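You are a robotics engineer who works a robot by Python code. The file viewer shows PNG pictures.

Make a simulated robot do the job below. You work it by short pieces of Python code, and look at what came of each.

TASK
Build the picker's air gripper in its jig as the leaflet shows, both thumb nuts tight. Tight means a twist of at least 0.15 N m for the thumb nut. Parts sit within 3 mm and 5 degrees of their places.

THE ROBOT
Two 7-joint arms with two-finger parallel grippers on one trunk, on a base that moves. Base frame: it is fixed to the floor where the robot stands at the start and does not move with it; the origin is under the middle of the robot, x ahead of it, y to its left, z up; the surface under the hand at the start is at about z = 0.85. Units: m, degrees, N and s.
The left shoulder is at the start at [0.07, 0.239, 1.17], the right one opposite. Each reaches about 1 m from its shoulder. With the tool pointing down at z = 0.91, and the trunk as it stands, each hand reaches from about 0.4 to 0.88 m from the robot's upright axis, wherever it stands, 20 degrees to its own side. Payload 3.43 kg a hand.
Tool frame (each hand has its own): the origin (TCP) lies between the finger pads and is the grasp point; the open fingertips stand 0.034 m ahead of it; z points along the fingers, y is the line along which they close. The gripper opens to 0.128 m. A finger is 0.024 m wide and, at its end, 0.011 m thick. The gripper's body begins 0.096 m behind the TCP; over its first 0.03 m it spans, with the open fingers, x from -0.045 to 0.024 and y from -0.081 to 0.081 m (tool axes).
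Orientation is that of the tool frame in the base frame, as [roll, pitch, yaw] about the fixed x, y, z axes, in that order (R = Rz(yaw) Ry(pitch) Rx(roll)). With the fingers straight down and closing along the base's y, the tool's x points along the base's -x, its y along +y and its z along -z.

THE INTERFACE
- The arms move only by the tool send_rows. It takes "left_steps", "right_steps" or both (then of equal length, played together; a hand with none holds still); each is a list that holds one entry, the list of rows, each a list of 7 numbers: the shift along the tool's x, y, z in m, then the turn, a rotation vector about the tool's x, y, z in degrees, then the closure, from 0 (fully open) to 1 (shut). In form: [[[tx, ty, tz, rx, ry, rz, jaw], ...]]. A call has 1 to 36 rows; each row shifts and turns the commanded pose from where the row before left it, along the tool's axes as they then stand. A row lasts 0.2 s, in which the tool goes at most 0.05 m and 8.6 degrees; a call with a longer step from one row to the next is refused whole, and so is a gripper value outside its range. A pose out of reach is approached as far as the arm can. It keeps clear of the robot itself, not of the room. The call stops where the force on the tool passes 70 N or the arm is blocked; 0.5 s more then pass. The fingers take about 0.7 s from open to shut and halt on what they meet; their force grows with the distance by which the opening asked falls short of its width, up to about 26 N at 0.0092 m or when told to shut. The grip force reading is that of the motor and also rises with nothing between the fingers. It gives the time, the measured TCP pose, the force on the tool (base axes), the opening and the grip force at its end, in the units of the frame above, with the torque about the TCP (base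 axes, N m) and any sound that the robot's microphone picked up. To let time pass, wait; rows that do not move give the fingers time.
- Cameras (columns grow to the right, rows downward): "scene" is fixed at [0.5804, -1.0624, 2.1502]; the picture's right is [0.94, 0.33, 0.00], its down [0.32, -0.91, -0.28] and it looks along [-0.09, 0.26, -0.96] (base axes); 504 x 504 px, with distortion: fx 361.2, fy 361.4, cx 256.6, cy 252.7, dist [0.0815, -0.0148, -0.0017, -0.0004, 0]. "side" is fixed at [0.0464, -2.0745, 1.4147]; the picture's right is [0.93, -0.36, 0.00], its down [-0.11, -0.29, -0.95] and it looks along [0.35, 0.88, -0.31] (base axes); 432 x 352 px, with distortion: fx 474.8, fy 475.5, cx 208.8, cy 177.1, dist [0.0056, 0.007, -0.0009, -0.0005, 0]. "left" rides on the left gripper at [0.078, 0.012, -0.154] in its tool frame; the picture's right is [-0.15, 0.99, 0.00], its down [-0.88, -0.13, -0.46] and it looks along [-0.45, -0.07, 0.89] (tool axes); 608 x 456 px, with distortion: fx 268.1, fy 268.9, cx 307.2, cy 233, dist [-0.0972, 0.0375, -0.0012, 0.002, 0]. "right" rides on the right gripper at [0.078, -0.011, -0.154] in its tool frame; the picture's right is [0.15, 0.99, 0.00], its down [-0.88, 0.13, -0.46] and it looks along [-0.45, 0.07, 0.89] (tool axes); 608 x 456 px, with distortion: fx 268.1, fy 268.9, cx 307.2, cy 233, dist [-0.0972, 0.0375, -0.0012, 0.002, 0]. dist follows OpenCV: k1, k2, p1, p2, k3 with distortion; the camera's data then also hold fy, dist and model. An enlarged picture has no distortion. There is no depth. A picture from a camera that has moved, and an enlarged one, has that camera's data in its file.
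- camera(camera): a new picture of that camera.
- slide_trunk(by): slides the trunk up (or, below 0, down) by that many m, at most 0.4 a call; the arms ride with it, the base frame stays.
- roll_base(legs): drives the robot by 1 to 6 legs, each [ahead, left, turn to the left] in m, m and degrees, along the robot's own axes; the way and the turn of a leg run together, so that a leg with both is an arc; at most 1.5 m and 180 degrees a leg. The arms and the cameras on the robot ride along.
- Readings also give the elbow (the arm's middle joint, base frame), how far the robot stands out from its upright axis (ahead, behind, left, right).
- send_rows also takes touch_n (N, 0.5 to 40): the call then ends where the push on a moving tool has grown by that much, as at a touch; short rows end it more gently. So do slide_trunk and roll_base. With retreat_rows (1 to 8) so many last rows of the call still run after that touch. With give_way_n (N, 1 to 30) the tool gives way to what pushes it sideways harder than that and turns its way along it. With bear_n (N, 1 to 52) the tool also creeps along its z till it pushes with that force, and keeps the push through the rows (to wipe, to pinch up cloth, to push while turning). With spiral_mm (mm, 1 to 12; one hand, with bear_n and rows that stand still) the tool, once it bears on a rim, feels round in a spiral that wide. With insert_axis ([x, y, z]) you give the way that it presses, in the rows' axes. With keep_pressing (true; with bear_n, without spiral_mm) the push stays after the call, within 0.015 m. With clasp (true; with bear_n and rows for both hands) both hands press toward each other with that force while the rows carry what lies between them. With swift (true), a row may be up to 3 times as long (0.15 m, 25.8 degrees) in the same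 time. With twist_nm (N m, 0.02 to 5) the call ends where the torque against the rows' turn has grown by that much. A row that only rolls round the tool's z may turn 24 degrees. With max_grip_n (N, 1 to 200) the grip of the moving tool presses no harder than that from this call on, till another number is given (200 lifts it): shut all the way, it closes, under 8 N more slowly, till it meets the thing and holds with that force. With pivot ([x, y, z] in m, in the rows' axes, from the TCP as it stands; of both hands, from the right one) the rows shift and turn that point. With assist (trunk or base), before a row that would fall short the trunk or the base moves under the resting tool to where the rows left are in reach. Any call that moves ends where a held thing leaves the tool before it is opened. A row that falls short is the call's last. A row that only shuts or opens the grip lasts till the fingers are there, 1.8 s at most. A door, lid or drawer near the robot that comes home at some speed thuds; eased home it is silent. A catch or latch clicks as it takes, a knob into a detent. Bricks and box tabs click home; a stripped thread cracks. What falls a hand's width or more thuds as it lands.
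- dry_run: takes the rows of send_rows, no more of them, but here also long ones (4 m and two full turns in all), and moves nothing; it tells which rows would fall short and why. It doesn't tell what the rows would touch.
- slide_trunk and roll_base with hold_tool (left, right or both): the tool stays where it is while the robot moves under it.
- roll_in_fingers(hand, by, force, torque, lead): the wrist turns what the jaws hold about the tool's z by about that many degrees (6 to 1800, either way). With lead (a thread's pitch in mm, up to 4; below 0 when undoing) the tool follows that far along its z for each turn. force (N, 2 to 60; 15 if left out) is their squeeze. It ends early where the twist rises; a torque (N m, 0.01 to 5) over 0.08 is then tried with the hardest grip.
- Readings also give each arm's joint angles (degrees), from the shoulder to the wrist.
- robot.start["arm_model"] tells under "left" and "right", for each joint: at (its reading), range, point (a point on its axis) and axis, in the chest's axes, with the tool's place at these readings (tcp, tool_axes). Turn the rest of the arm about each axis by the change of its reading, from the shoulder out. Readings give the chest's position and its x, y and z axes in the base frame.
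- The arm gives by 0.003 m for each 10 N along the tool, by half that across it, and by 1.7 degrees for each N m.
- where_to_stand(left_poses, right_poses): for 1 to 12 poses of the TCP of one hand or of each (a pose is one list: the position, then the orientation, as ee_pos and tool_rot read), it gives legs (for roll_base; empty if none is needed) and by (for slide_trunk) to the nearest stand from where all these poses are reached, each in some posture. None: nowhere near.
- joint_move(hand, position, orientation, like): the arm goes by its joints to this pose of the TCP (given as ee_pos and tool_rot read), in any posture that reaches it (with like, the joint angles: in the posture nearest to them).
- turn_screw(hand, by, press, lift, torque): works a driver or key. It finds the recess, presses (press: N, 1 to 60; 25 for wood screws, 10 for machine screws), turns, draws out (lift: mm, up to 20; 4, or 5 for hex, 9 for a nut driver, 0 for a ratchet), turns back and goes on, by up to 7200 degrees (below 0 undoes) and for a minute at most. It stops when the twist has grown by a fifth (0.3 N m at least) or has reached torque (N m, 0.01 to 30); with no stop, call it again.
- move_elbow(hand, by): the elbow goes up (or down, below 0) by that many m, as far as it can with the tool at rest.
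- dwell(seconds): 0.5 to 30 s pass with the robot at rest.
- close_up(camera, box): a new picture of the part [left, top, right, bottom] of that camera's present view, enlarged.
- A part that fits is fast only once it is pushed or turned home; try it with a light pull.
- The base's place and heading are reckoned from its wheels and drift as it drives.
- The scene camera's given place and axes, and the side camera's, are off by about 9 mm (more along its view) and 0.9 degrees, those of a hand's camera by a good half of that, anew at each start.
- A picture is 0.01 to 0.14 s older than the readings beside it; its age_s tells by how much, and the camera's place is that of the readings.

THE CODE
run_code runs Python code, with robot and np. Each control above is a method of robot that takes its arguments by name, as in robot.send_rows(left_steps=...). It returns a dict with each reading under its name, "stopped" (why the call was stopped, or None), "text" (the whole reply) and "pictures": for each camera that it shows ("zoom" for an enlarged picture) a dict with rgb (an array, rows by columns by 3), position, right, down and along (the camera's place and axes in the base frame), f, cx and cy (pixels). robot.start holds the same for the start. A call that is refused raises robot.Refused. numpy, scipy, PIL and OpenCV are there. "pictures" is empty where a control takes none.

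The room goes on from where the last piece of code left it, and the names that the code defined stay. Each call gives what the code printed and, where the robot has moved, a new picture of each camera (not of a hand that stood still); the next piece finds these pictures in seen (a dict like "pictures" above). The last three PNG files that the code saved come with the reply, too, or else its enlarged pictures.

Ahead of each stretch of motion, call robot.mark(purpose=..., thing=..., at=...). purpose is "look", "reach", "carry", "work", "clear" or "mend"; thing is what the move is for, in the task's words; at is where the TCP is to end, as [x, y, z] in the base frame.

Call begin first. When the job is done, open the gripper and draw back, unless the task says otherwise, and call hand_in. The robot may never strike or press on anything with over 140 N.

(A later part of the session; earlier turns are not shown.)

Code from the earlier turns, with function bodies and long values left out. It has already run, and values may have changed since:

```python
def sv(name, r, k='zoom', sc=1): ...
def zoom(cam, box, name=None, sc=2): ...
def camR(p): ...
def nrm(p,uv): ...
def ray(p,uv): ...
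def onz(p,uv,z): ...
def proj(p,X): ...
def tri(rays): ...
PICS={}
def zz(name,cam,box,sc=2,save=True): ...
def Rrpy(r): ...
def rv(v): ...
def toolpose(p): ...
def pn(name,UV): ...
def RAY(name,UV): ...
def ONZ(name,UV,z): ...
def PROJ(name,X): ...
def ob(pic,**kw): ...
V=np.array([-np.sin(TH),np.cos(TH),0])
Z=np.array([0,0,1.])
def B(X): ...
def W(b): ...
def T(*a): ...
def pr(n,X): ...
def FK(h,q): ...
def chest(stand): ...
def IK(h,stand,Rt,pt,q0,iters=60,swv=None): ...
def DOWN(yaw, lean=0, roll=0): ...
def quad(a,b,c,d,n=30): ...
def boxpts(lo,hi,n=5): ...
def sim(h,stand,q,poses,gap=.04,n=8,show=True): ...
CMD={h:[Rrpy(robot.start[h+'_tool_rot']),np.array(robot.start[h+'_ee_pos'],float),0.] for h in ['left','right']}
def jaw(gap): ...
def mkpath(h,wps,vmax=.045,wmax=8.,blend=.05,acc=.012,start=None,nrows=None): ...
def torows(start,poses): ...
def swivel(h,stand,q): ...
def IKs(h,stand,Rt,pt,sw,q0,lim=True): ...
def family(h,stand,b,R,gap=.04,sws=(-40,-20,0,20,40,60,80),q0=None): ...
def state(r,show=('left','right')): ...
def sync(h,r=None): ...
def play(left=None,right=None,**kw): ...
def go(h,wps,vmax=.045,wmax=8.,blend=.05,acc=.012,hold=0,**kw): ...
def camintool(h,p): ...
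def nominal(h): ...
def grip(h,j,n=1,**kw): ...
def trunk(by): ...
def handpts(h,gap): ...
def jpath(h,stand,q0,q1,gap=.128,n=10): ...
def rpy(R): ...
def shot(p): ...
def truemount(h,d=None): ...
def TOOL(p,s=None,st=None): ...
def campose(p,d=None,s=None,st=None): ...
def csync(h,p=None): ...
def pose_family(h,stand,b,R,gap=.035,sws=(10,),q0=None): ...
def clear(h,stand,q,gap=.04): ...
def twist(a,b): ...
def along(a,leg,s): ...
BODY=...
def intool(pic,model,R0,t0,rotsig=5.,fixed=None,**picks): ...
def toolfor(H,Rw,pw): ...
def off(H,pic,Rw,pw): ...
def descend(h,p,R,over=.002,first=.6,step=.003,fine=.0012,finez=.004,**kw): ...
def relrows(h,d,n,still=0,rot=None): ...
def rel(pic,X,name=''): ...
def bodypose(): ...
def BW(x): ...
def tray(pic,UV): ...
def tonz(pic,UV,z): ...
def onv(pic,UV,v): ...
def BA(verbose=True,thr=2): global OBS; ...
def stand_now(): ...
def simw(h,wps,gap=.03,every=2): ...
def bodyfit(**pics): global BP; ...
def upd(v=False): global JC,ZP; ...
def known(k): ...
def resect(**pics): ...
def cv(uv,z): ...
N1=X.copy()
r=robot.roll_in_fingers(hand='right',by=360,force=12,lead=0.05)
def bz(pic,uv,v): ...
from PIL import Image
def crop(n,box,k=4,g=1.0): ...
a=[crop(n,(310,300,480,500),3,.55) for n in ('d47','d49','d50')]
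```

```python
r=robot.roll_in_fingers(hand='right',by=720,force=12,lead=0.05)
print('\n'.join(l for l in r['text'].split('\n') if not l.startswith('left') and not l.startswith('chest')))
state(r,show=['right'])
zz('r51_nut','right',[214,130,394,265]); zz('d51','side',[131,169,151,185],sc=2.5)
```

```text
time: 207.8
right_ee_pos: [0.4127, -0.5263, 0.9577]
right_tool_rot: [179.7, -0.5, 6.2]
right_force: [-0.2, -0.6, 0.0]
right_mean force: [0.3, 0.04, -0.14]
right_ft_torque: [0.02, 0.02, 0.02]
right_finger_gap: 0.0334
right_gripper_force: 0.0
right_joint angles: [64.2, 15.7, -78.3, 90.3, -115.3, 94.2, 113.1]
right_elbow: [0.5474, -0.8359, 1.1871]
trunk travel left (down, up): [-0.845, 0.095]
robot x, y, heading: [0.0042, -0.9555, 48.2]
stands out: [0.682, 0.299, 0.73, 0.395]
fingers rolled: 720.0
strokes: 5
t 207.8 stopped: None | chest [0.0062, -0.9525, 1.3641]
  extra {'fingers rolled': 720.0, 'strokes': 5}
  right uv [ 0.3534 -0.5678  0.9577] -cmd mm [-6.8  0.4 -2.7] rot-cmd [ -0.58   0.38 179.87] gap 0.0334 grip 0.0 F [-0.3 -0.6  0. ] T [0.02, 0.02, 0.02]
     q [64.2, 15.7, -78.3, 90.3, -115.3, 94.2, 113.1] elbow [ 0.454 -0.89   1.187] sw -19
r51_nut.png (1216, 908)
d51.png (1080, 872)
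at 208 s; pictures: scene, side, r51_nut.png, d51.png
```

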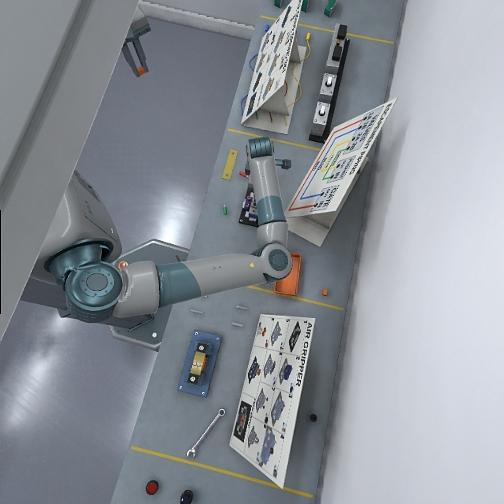

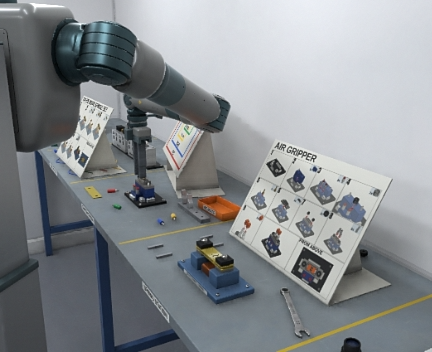

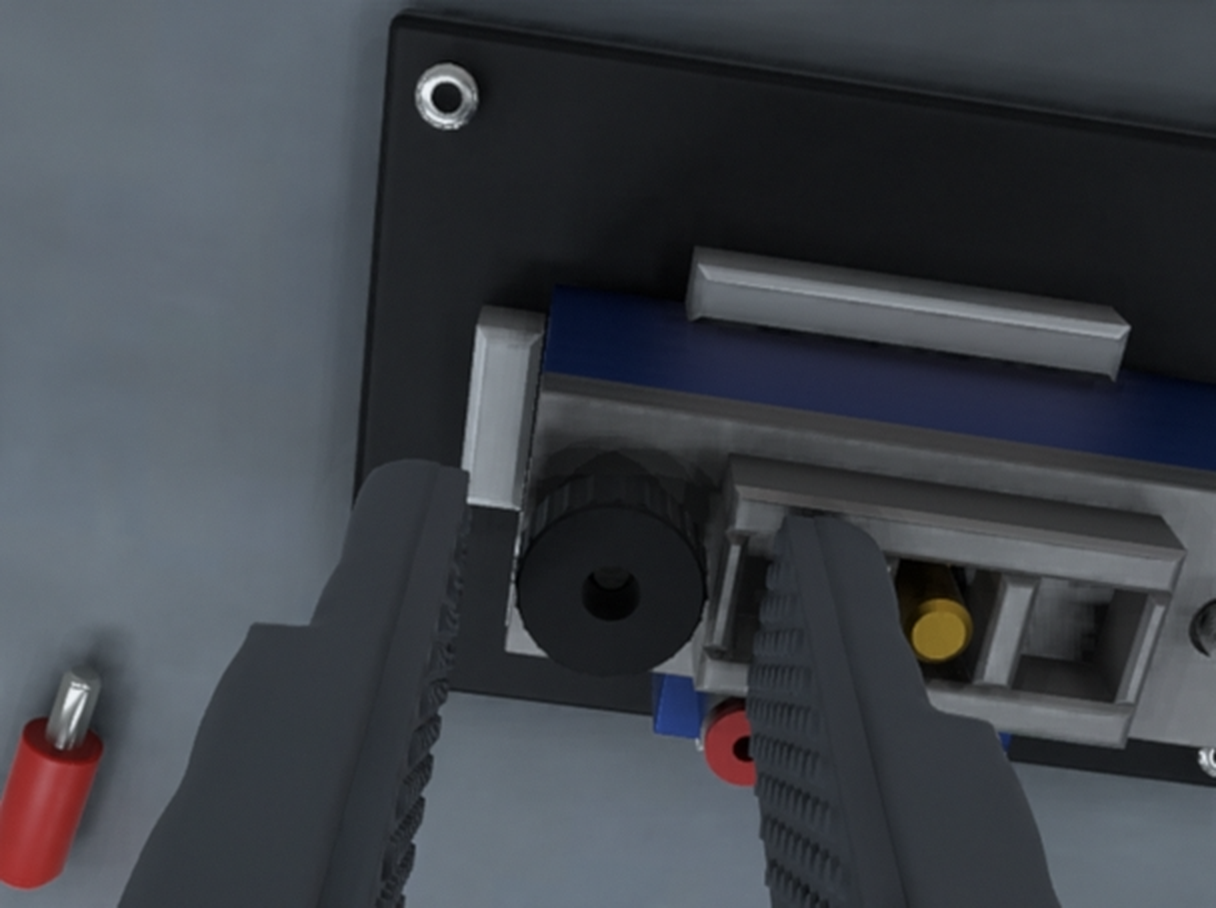

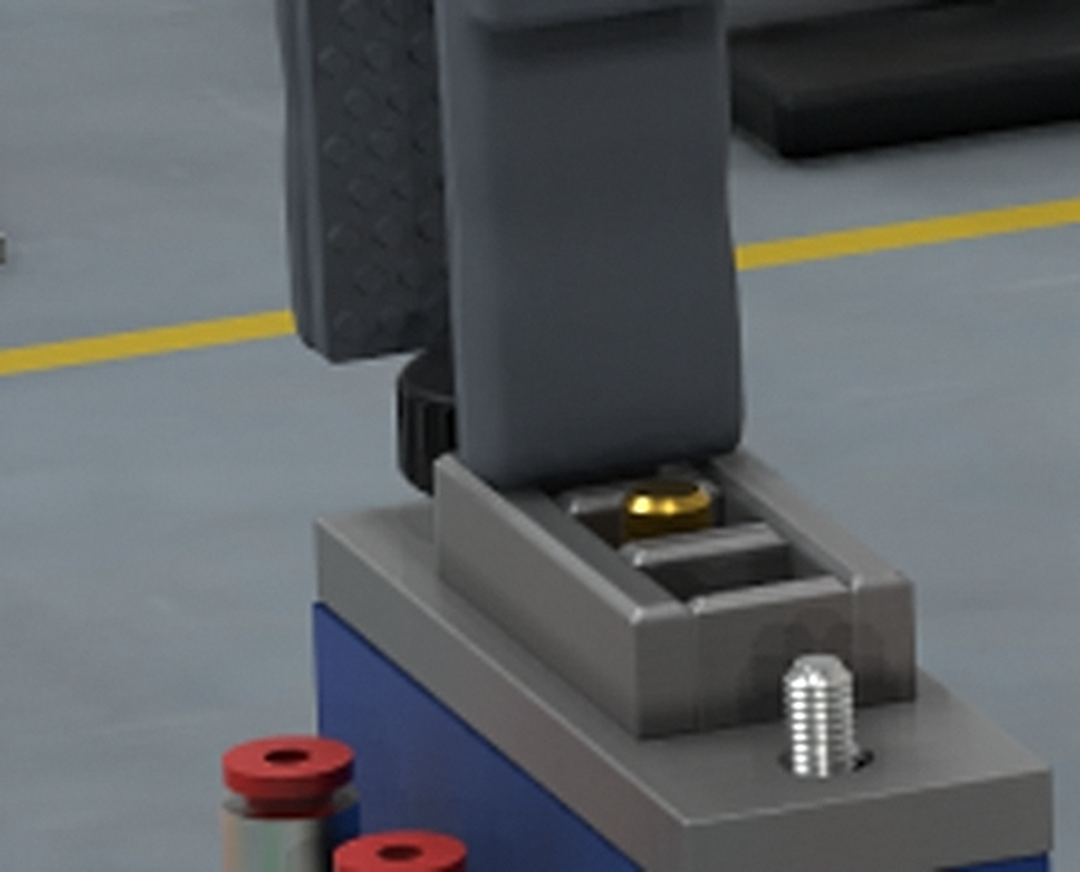

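```python
print('nut top',bz('d51',(401,380),37.95+4.7),'tip',bz('d51',(335,362),37.95+1+16.7))
r=robot.roll_in_fingers(hand='right',by=450,force=12,lead=0.05,torque=0.25)
print('\n'.join(l for l in r['text'].split('\n') if not l.startswith('left') and not l.startswith('chest')))
state(r,show=['right'])
zz('r52_nut','right',[214,130,394,265]); zz('d52','side',[131,169,151,185],sc=2.5)
```

```text
nut top [-9.4 42.7 65.1] tip [-11.1  55.7  63.5]
time: 241.3
right_ee_pos: [0.4128, -0.5264, 0.9578]
right_tool_rot: [179.2, 0.0, 96.6]
right_force: [-0.2, -0.5, 0.2]
right_mean force: [0.44, 0.14, -0.17]
right_ft_torque: [-0.04, 0.0, 0.01]
right_finger_gap: 0.0329
right_gripper_force: 0.0
right_joint angles: [70.8, 16.5, -88.2, 90.6, -109.2, 86.7, 25.9]
right_elbow: [0.5628, -0.8304, 1.2271]
trunk travel left (down, up): [-0.845, 0.095]
robot x, y, heading: [0.0042, -0.9555, 48.2]
stands out: [0.658, 0.299, 0.73, 0.394]
fingers rolled: 450.0
strokes: 4
t 241.3 stopped: None | chest [0.0063, -0.9525, 1.3641]
  extra {'fingers rolled': 450.0, 'strokes': 4}
  right uv [ 0.3535 -0.5679  0.9578] -cmd mm [-6.7  0.3 -2.6] rot-cmd [  0.49  -0.68 -89.72] gap 0.0329 grip 0.0 F [-0.3 -0.5  0.2] T [-0.04, 0.0, 0.01]
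     q [70.8, 16.5, -88.2, 90.6, -109.2, 86.7, 25.9] elbow [ 0.47  -0.886  1.227] sw -9
r52_nut.png (1216, 908)
d52.png (1080, 872)
at 241 s; pictures: scene, right, side, r52_nut.png, d52.png
```

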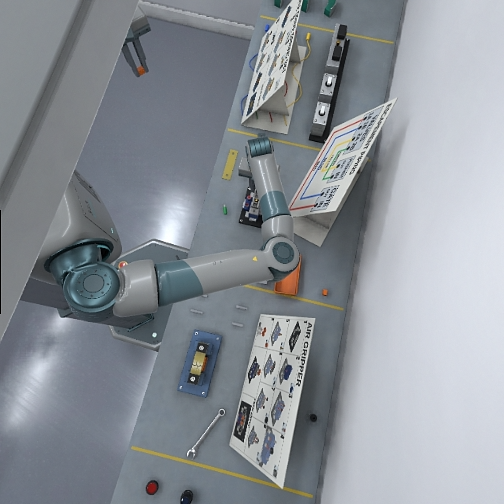

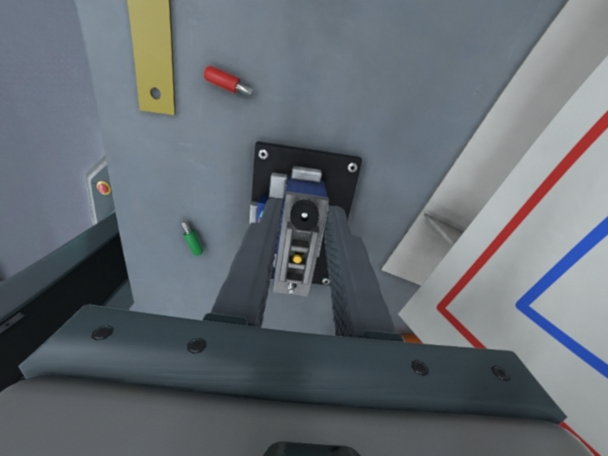

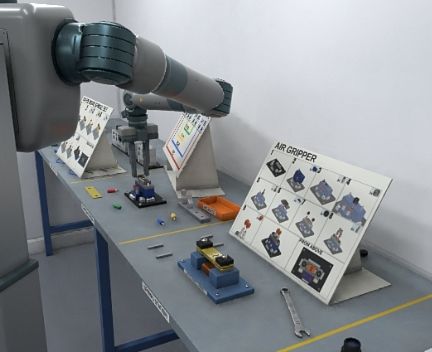

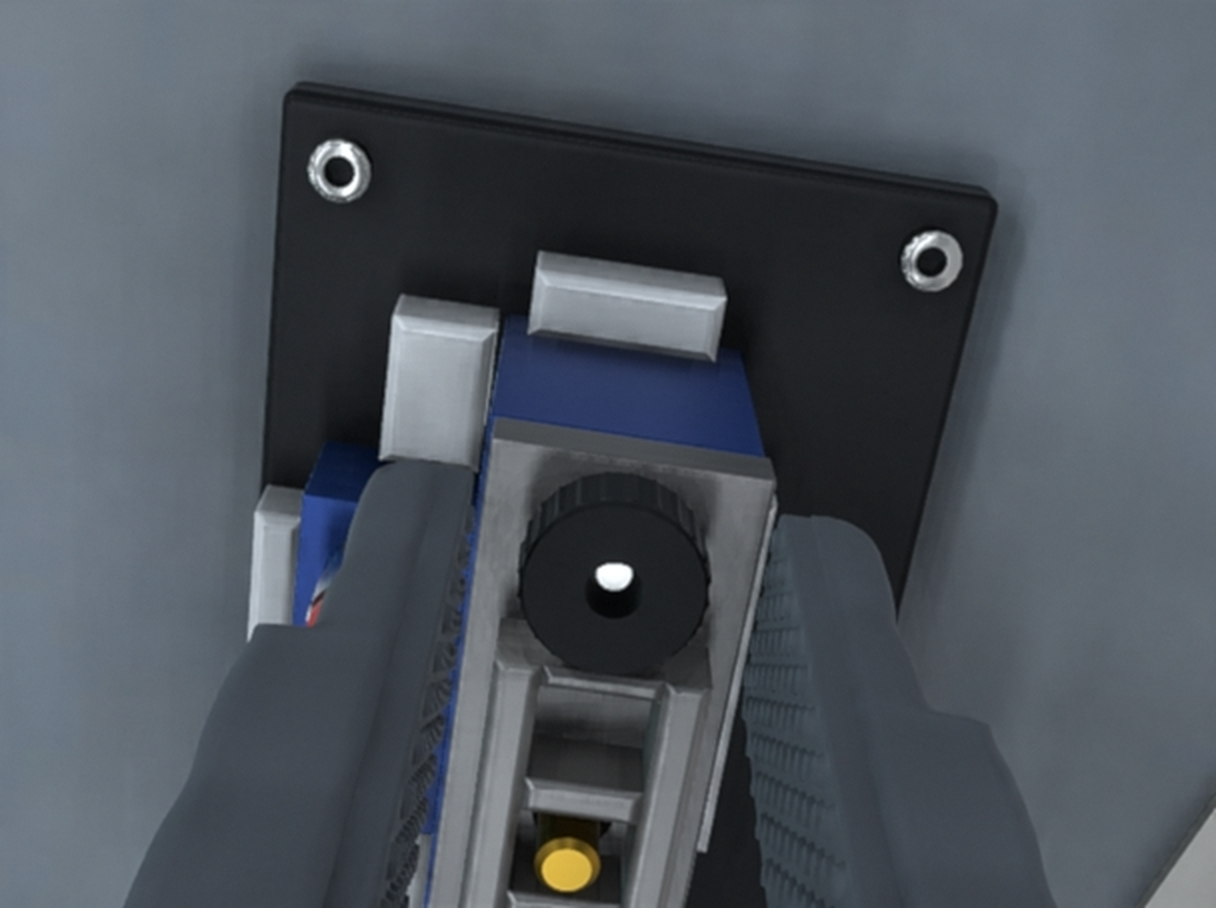

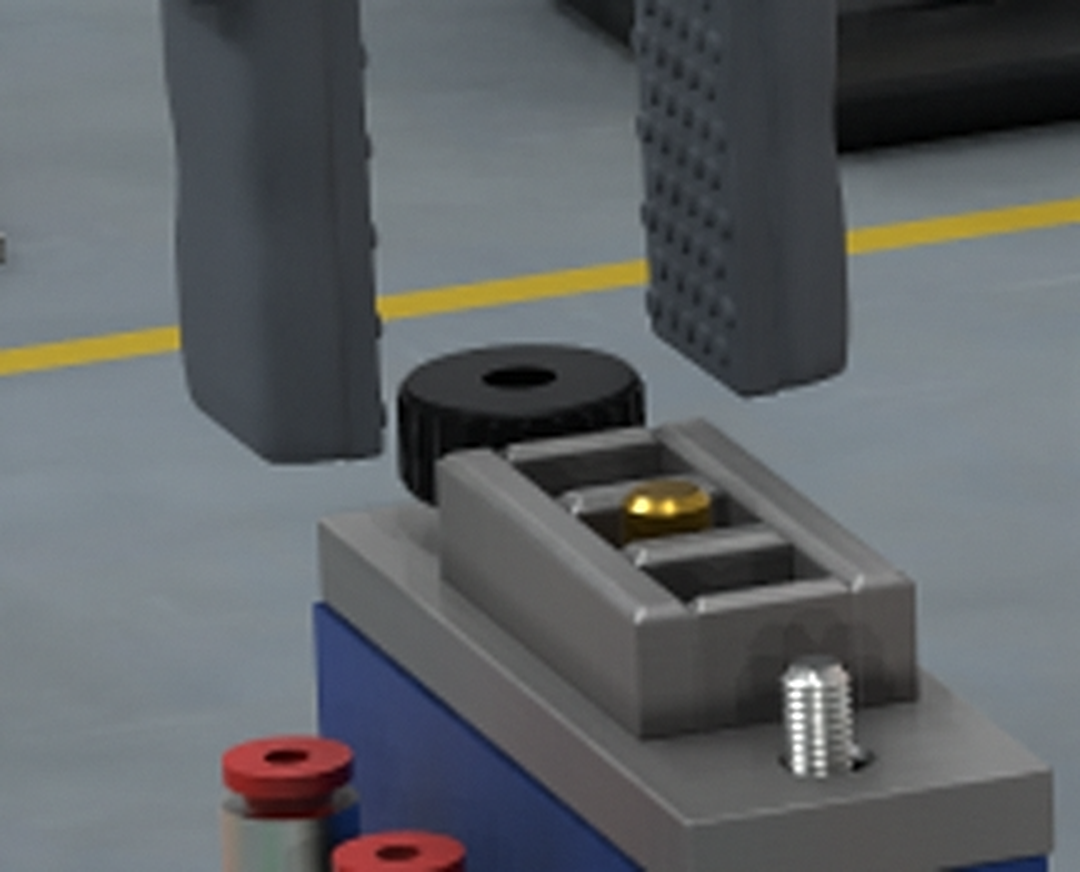

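```python
print('nut hole',bz('d52',(519,377),37.95+1),'nut left',bz('d52',(401,393),37.95+4.7),'stud R',bz('d52',(817,664),-37.95+1))
print('tips',bz('d52',(383,455),37.95+1-12),bz('d52',(745,396),37.95+1-12))
zz('l52','left',[0,0,608,456]); print(PROJ('l52',BW(BODY['stL'])))
a=[crop(n,(370,320,540,520),3,.55) for n in ('d50','d51','d52')]
Image.fromarray(np.hstack([np.array(x) for x in a])).save('cmp.png')
```

```text
nut hole [ 0.5 38.9 64.9] nut left [-9.5 42.7 63.9] stud R [ -0.4 -36.9  59.6]
tips [-16.9  27.   63.4] [17.6 26.9 63.9]
l52.png (1216, 908)
[ 189.6587 -551.4204]
at 241 s; pictures: l52.png, cmp.png
```

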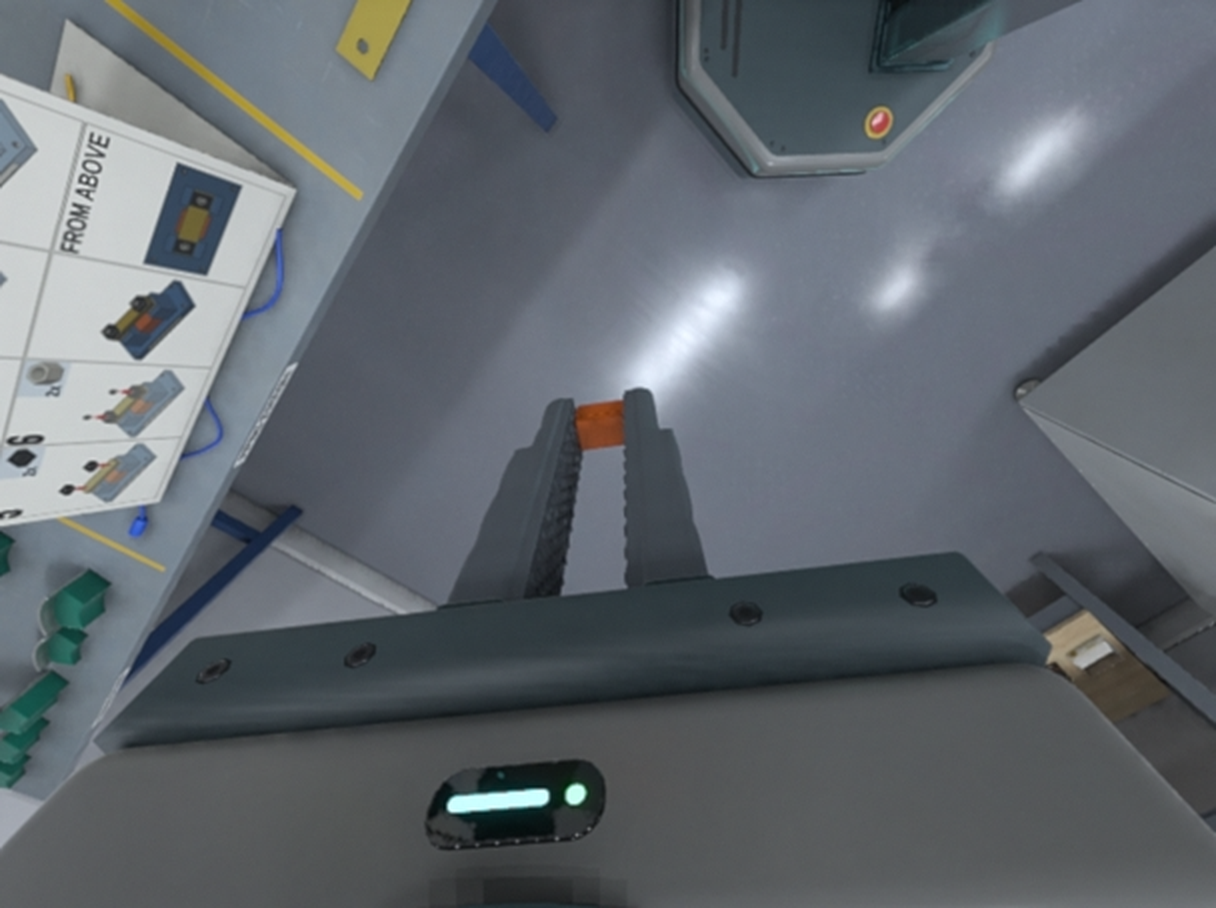

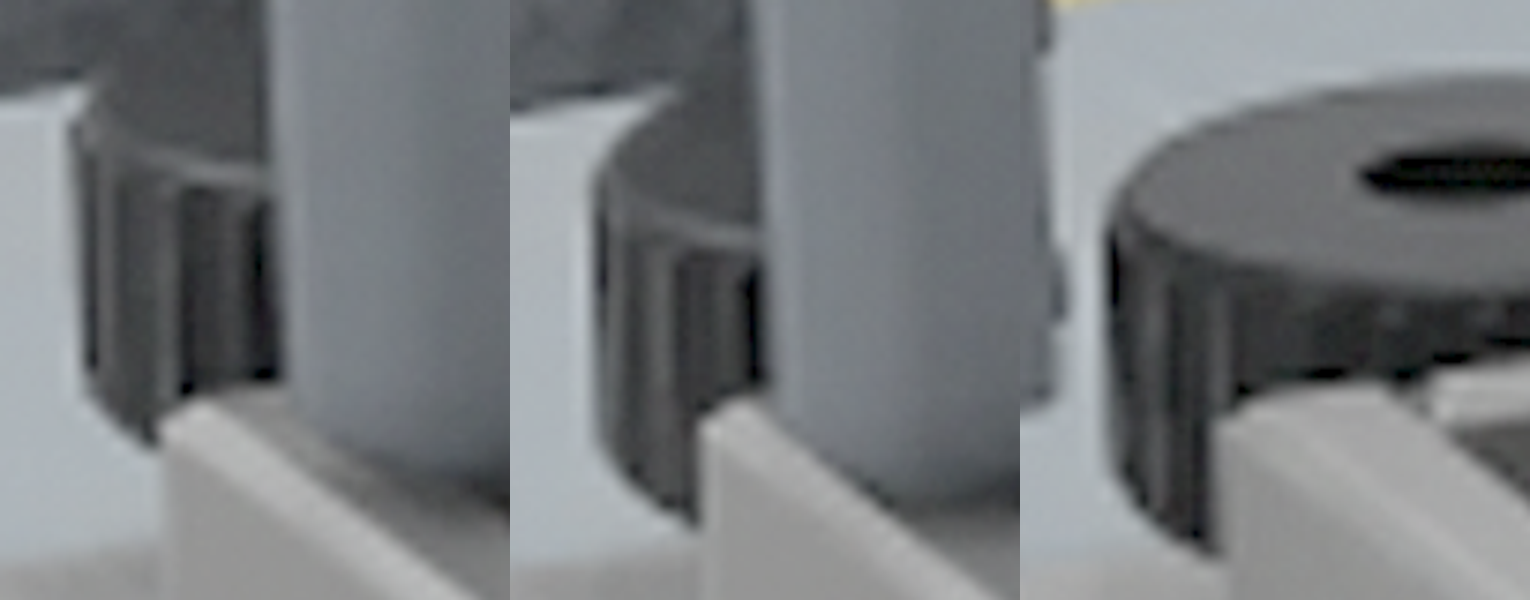

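```python
resect(r52_nut=dict(jFL=(339,171),jBL=(932,261)))
Rt,pt=TOOL('r52_nut'); print(B(pt), 'tips at',(pt[2]-.034-BP[1][2])*1000)
hn=tonz('r52_nut',(613,590),.03275); print('nut in tool',hn*1000)
for nm,uv,z in [('guide L',(497,661),.0350),('guide R',(710,687),.0350),('gbase L',(501,617),.0468),('fl L',(493,438),.0468),('fl R',(775,478),.0468)]:
    print(nm,((tonz('r52_nut',uv,z)-hn)*1000).round(1))
print(B(Rt[:,0]),B(Rt[:,1]),B(Rt[:,2]))
```

```text
resect [-0.5 -0.4 -0.7] [-0.01  0.01 -0.  ] rms 0.14 max 0.2
[ 0.3597 -0.5686  0.9572] tips at 63.123350081236154
nut in tool [ 0.4593 -0.0379 32.75  ]
guide L [-12.  -12.    2.3]
guide R [-11.7  13.2   2.3]
gbase L [-11.9 -12.3  14.1]
fl L [ 10.9 -15.9  14.1]
fl R [10.9 17.6 14.1]
[-0.0038  1.     -0.0002] [0.9999 0.0038 0.0106] [ 0.0106 -0.0001 -0.9999]
at 241 s; pictures: none, as the robot has not moved
```

```python
Rt,pt=csync('right','r52_nut'); CMD['right'][2]=jaw(.033)
NC=pt+Rt@hn   # nut top centre
E=0.0075
def nutpose(NC,yaw,depth,E=E):
    R=DOWN(yaw); return R, NC-R@np.array([-E,0,0.034-depth])
y0=-90.0
R1,p1=nutpose(NC,y0+4,0.00125); R2,p2=nutpose(NC,y0+23,0.0065)
robot.mark(purpose='work',thing='thumb nut',at=[float(x) for x in p2])
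rows=[[Rt,(pt+p1)/2,jaw(.031)],[R1,p1,jaw(.029)]]
for f in (.25,.5,.75,1,1):
    R,p=nutpose(NC,y0+4+19*f,0.00125+0.00525*f); rows.append([R,p,jaw(.029)])
r=play(right=rows,touch_n=6)
zz('r53_nut','right',[214,130,394,265]); zz('d53','side',[131,169,151,185],sc=2.5)
```

```text
t 243.4 stopped: None | chest [0.0063, -0.9524, 1.3641]
  extra {"right joints allow a turn about the tool's z of": [190.0, -170.0]}
  right uv [ 0.3505 -0.5603  0.9526] -cmd mm [-6.6  0.9  0.7] rot-cmd [-0.05 -0.13  0.3 ] gap 0.0294 grip 0.0 F [-0.6 -0.   0.3] T [-0.02, -0.01, -0.02]
     q [71.9, 15.5, -90.4, 88.7, -107.6, 84.4, 2.8] elbow [ 0.467 -0.875  1.233] sw -7
r53_nut.png (1216, 908)
d53.png (1080, 872)
at 243 s; pictures: scene, right, side, r53_nut.png, d53.png
```

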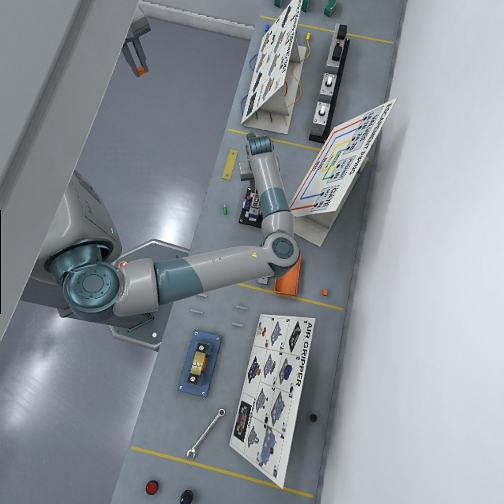

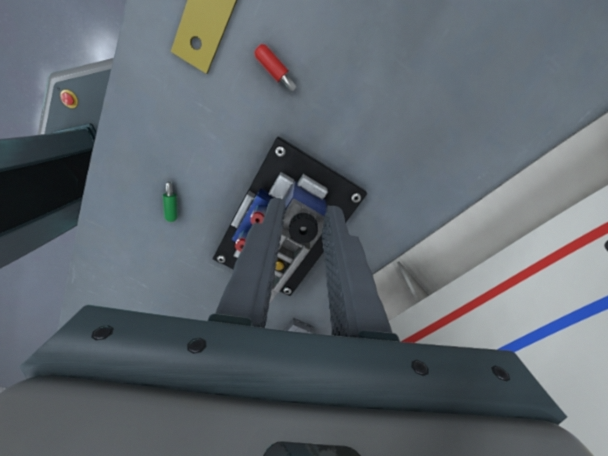

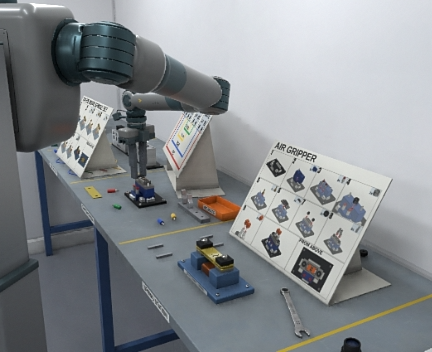

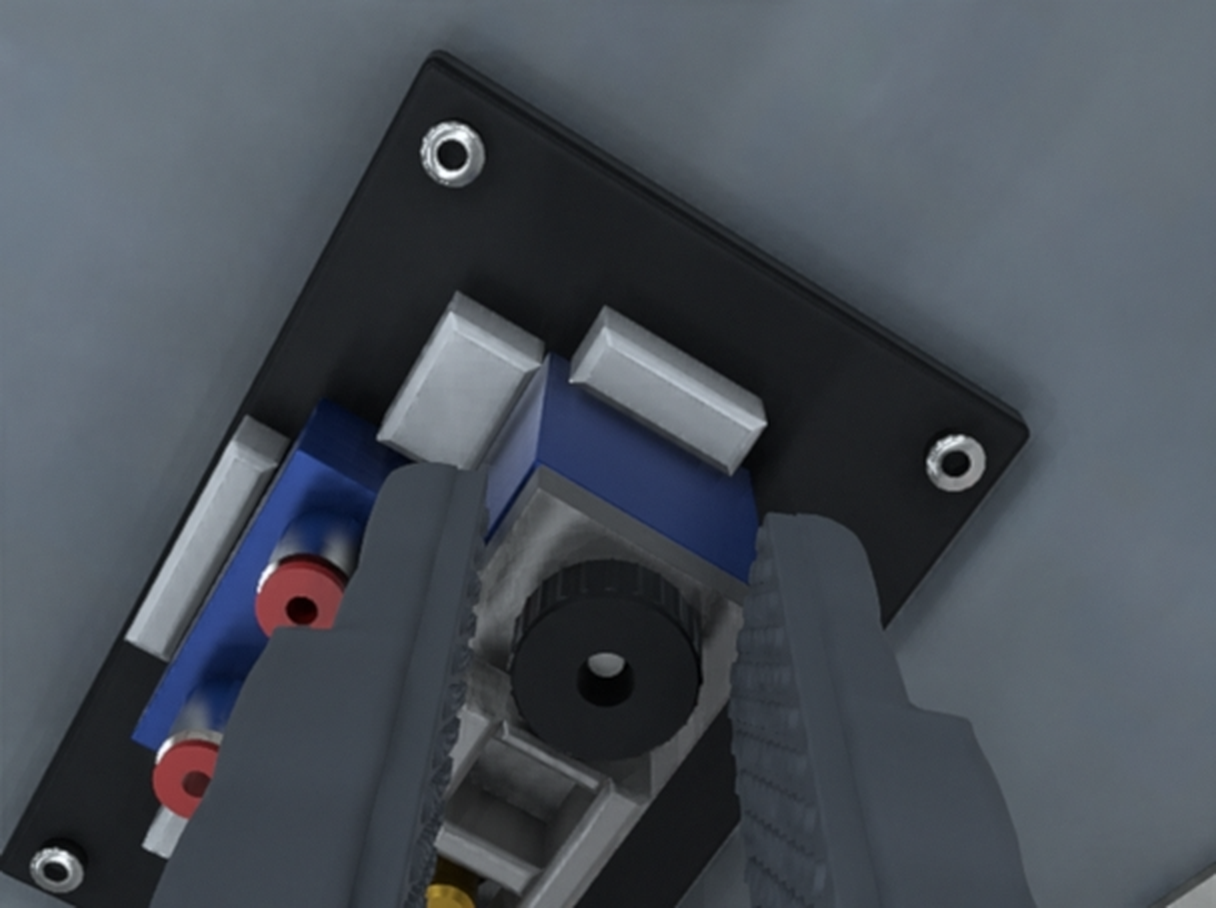

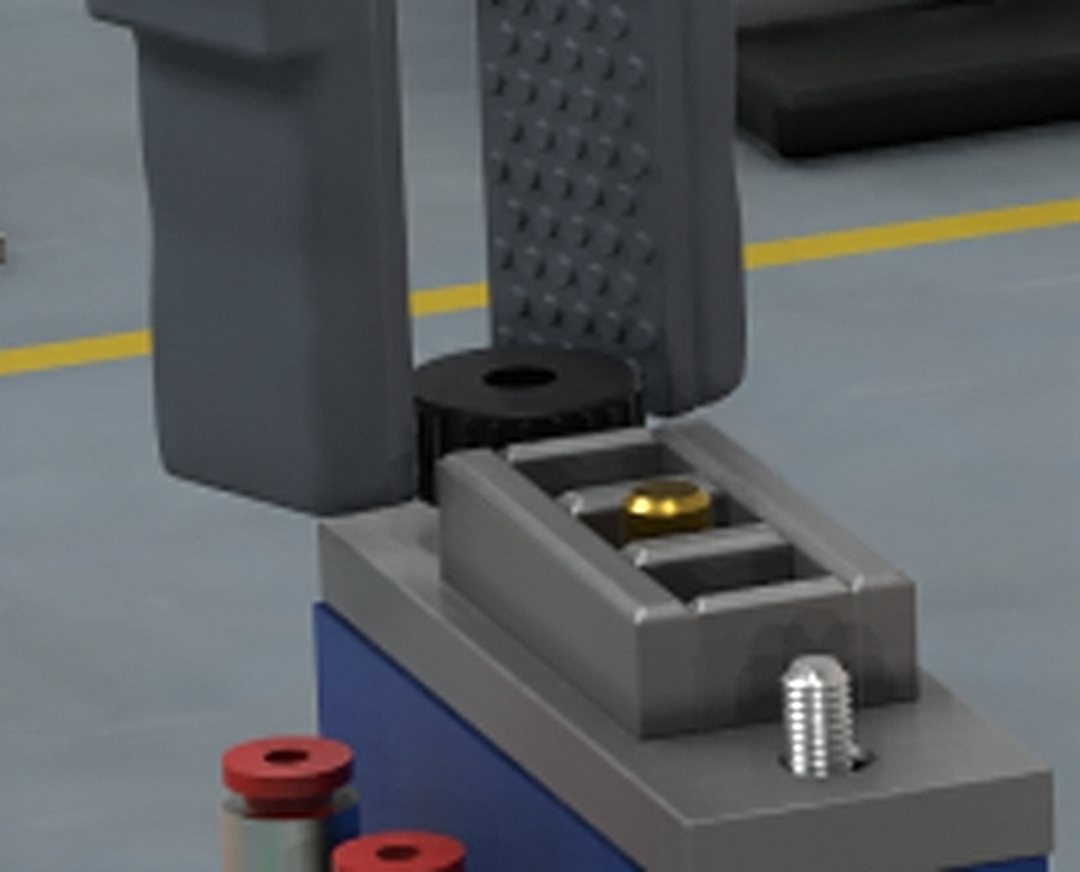

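```python
resect(r53_nut=dict(jFL=(452,154),jBL=(955,462),jFR=(56,869)))
Rt,pt=TOOL('r53_nut'); ztop=pt[2]-NC[2]; hn=tonz('r53_nut',(606,679),ztop); print(hn*1000)
def brief(r):
    print(' | '.join(l for l in r['text'].split('\n') if any(k in l for k in ('time','right_ft','right_force','right_mean','right_finger','right_gripper','right_tool_rot','stopped','sound','heard'))))
def stroke(deg,piv,step=3.,tw=0.25,**kw):
    n=int(round(abs(deg)/step)); rows=[[0,0,0,0,0,deg/n,1.0]]*n
    r=robot.send_rows(right_steps=[rows],pivot=[float(x) for x in piv],twist_nm=tw,**kw); brief(r); state(r,show=[]); return r
r=grip('right',1.0,max_grip_n=22)
r=stroke(45,[hn[0],0,hn[2]])
zz('r54_nut','right',[214,130,394,265]); zz('d54','side',[131,169,151,185],sc=2.5)
```

```text
resect [ 0.9 -0.1  0.6] [-0.07 -0.    0.11] rms 0.47 max 0.8
[-8.3876  0.4938 27.8757]
t 244.1 stopped: None | chest [0.0066, -0.9524, 1.3641]
  extra {"right joints allow a turn about the tool's z of": [190.0, -170.0]}
  right uv [ 0.3505 -0.5603  0.9528] -cmd mm [-6.6  0.9  0.9] rot-cmd [ 0.04 -0.09  0.2 ] gap 0.0207 grip 20.8 F [ 1.4 -0.3 -0.1] T [-0.11, -0.05, -0.01]
     q [71.9, 15.5, -90.4, 88.8, -107.6, 84.4, 2.9] elbow [ 0.468 -0.88   1.236] sw -7
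time: 247.7 | right_tool_rot: [-179.9, -0.1, 74.7] | right_force: [-0.5, -2.2, -0.1] | right_ft_torque: [-0.05, 0.05, 0.13] | right_finger_gap: 0.0203 | right_gripper_force: 19.8
t 247.7 stopped: None | chest [0.0063, -0.9527, 1.3641]
  extra {"right joints allow a turn about the tool's z of": [140.0, -220.0]}
r54_nut.png (1216, 908)
d54.png (1080, 872)
at 248 s; pictures: scene, right, side, r54_nut.png, d54.png
```

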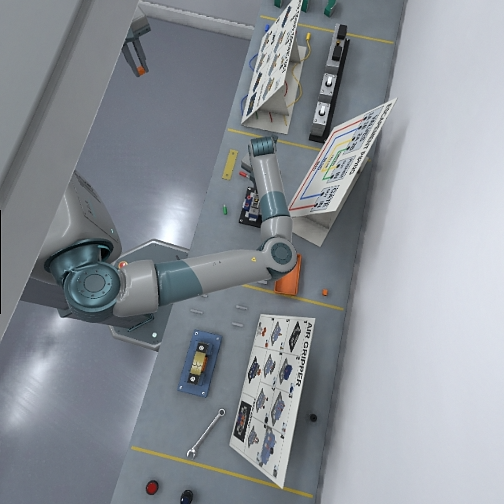

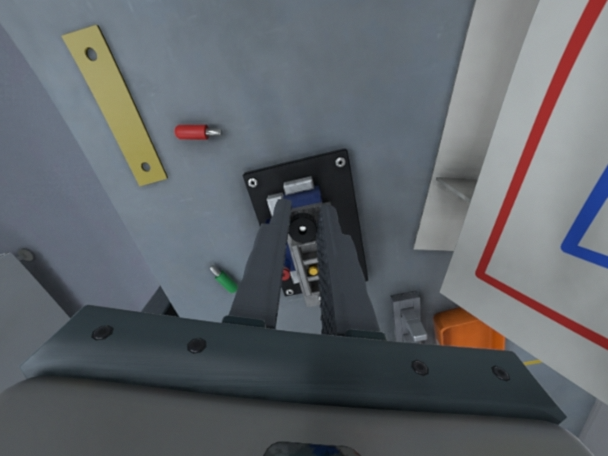

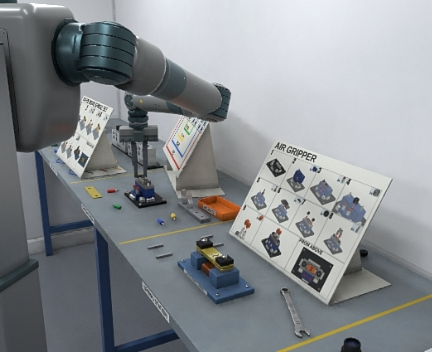

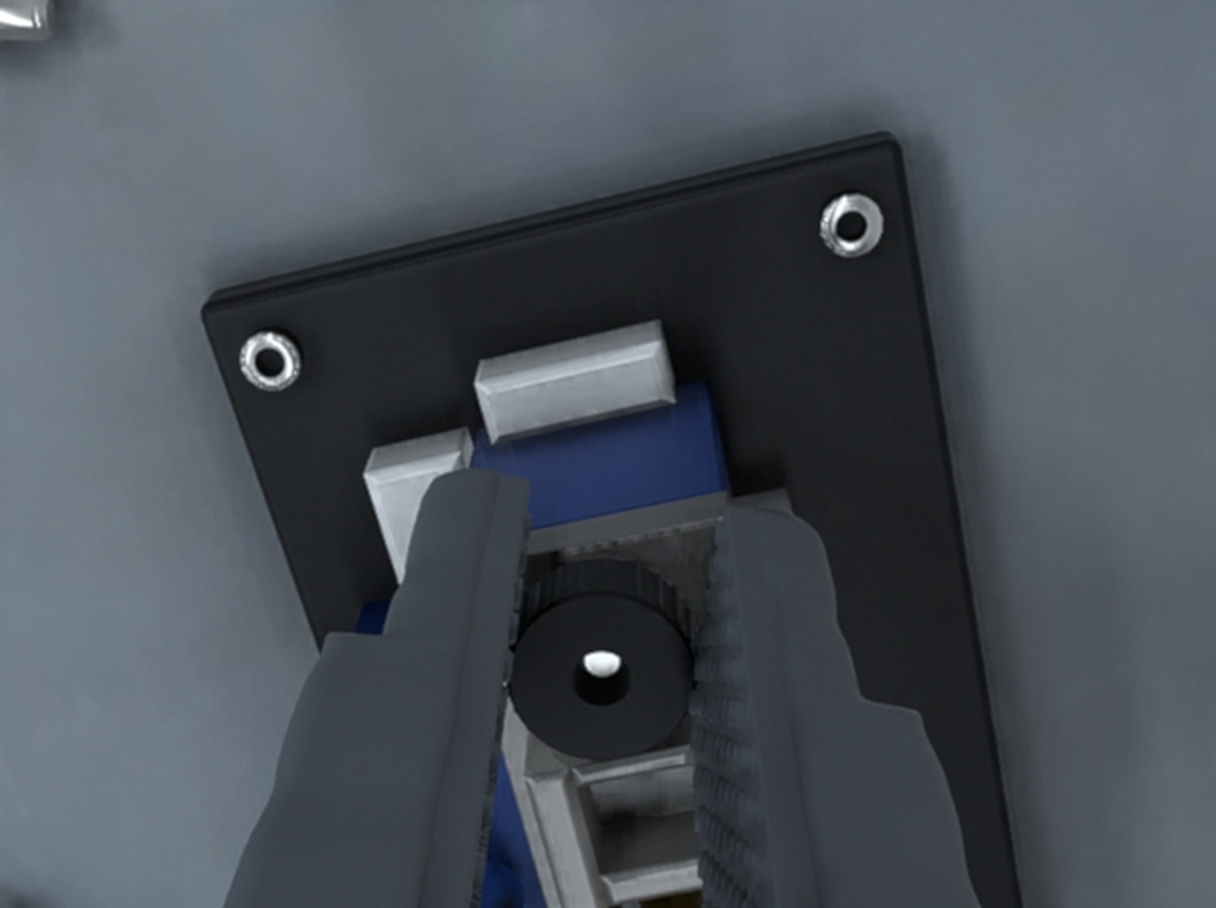

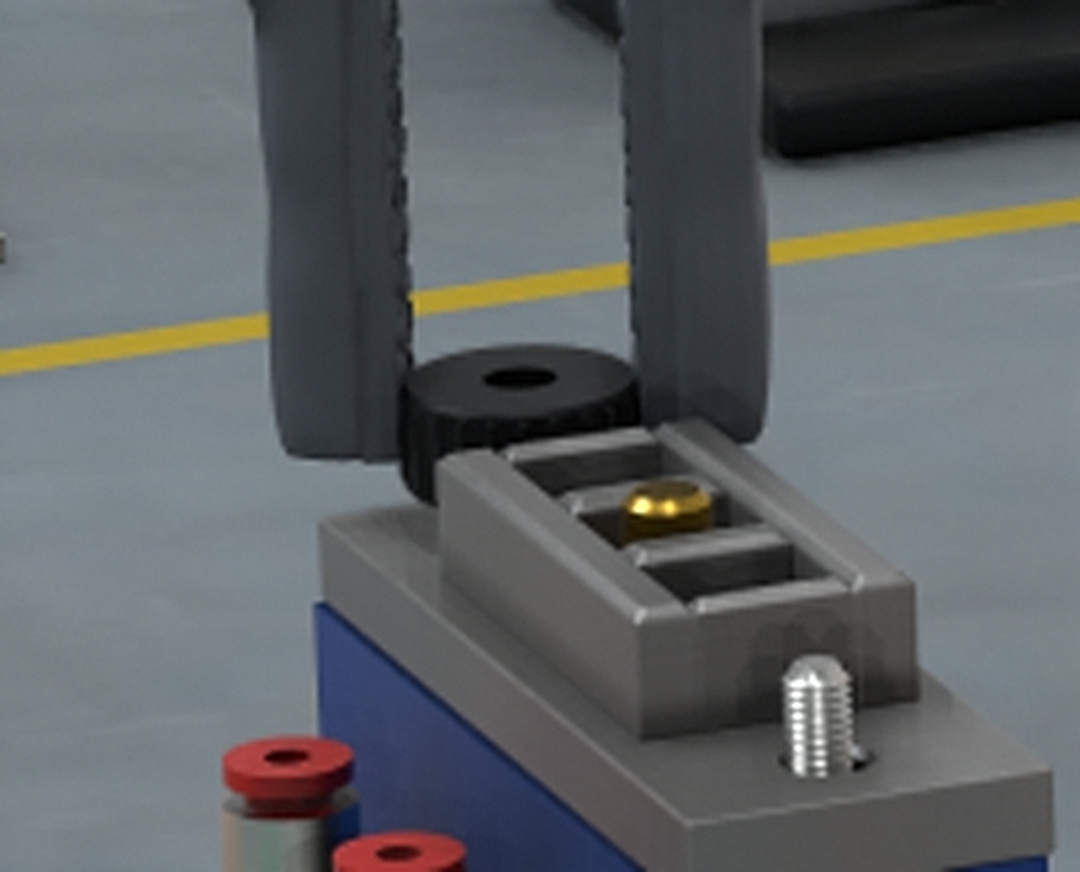

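```python
PIV=[float(hn[0]),0.,float(hn[2])]
def back(deg,piv,gap=.028):
    n=int(np.ceil(abs(deg)/8)); j=jaw(gap)
    rows=[[0,0,0,0,0,0,j]]+[[0,0,0,0,0,-deg/n,j]]*n+[[0,0,0,0,0,0,j],[0,0,0,0,0,0,1.0]]
    r=robot.send_rows(right_steps=[rows],pivot=[float(x) for x in piv]); brief(r); return r
r=back(45,PIV)
zz('k1','right',[278,205,330,244],save=False)
r=stroke(39,PIV)
zz('k2','right',[278,205,330,244],save=False); zz('d55','side',[131,169,151,185],sc=2.5)
a=[crop(n,(250,100,950,800),1,.5) for n in ('k1','k2')]
Image.fromarray(np.hstack([np.array(x) for x in a])).save('cmp.png')
```

```text
time: 250.7 | right_tool_rot: [179.9, 0.1, 119.5] | right_force: [-1.8, -2.4, -0.7] | right_mean force: [-0.69, -0.77, 0.15] | right_ft_torque: [0.03, -0.02, -0.03] | right_finger_gap: 0.0205 | right_gripper_force: 20.2
time: 255.1 | right_tool_rot: [-179.9, -0.4, 80.8] | right_force: [-1.0, 1.0, -0.1] | right_ft_torque: [0.04, 0.14, 0.16] | right_finger_gap: 0.0205 | right_gripper_force: 20.2
t 255.1 stopped: None | chest [0.006, -0.9524, 1.3641]
  extra {"right joints allow a turn about the tool's z of": [150.0, -210.0]}
d55.png (1080, 872)
at 255 s; pictures: scene, right, side, d55.png, cmp.png
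```

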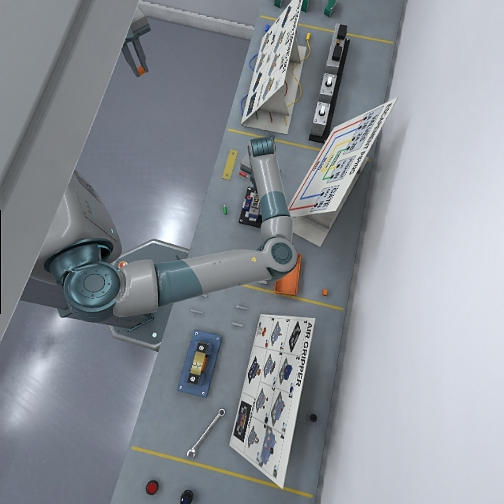

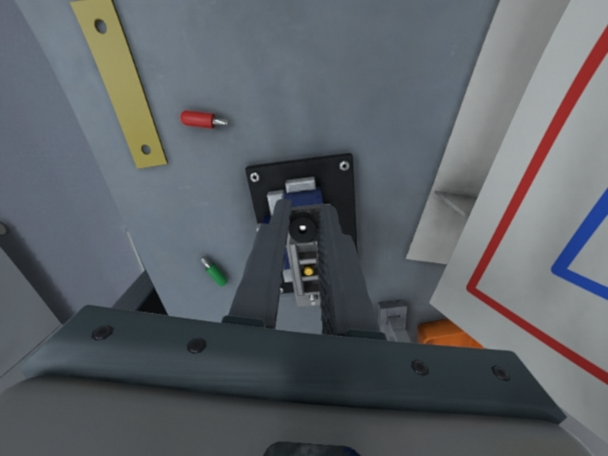

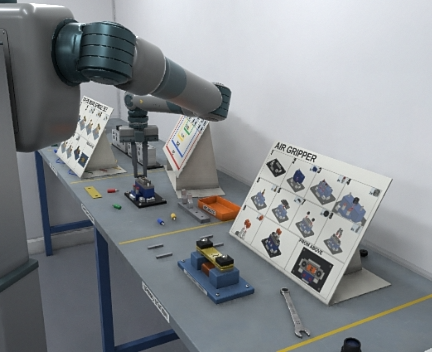

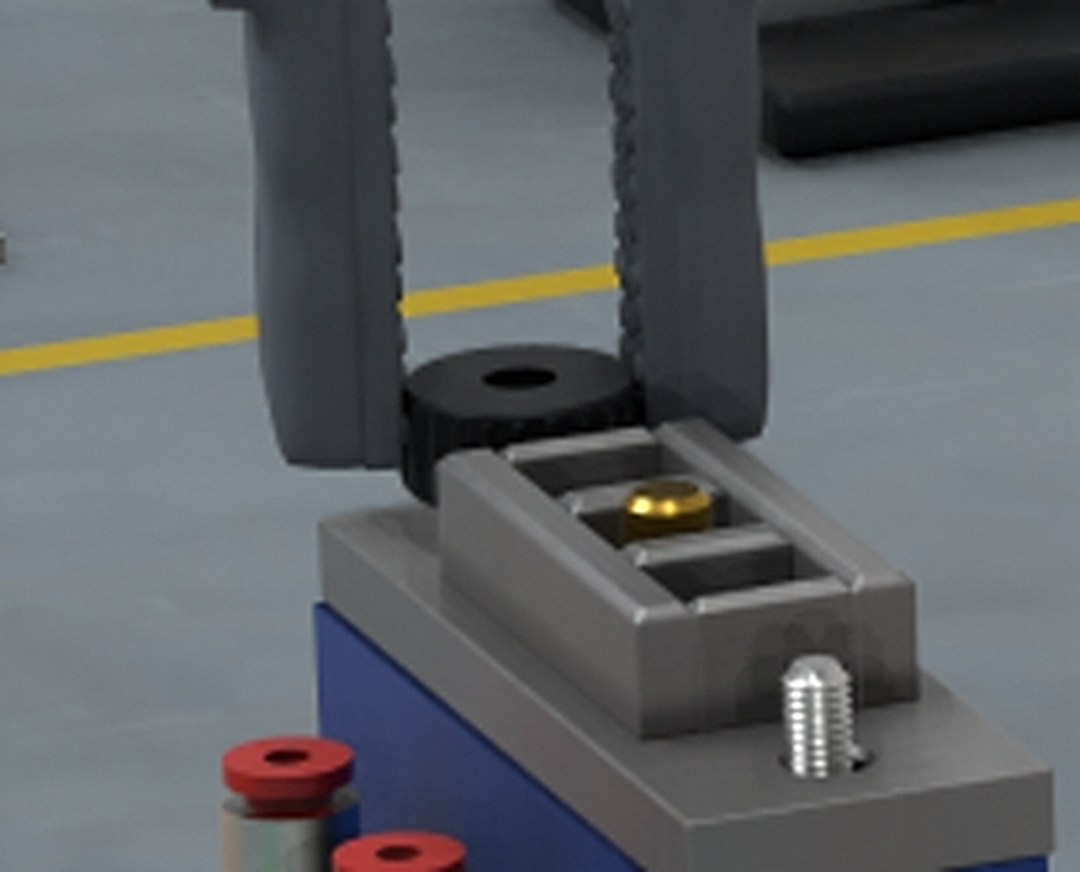

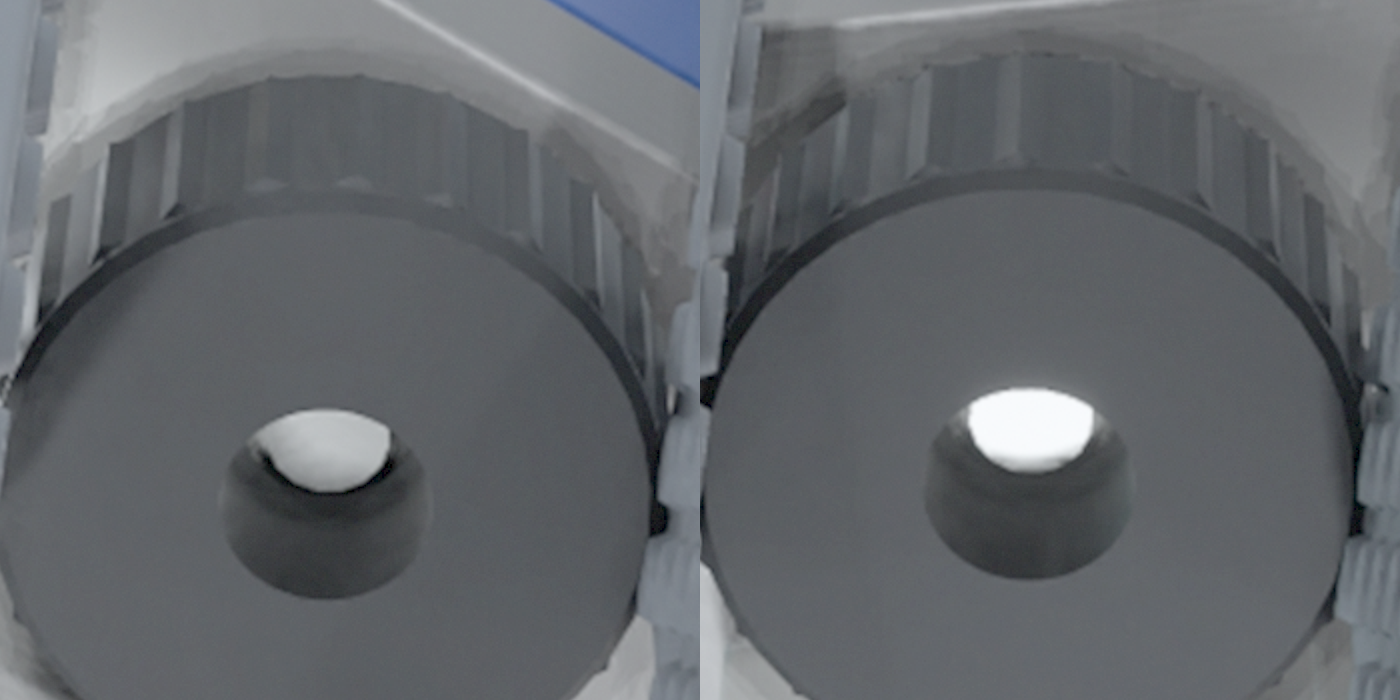

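```python
a=[crop(n,(390,340,660,510),5,.45) for n in ('d52','d53','d54','d55')]
Image.fromarray(np.vstack([np.array(x)[250:620] for x in a])).save('cmp.png')
r=robot.dwell(seconds=0.5) if False else None
```

```text
at 255 s; pictures: cmp.png
```

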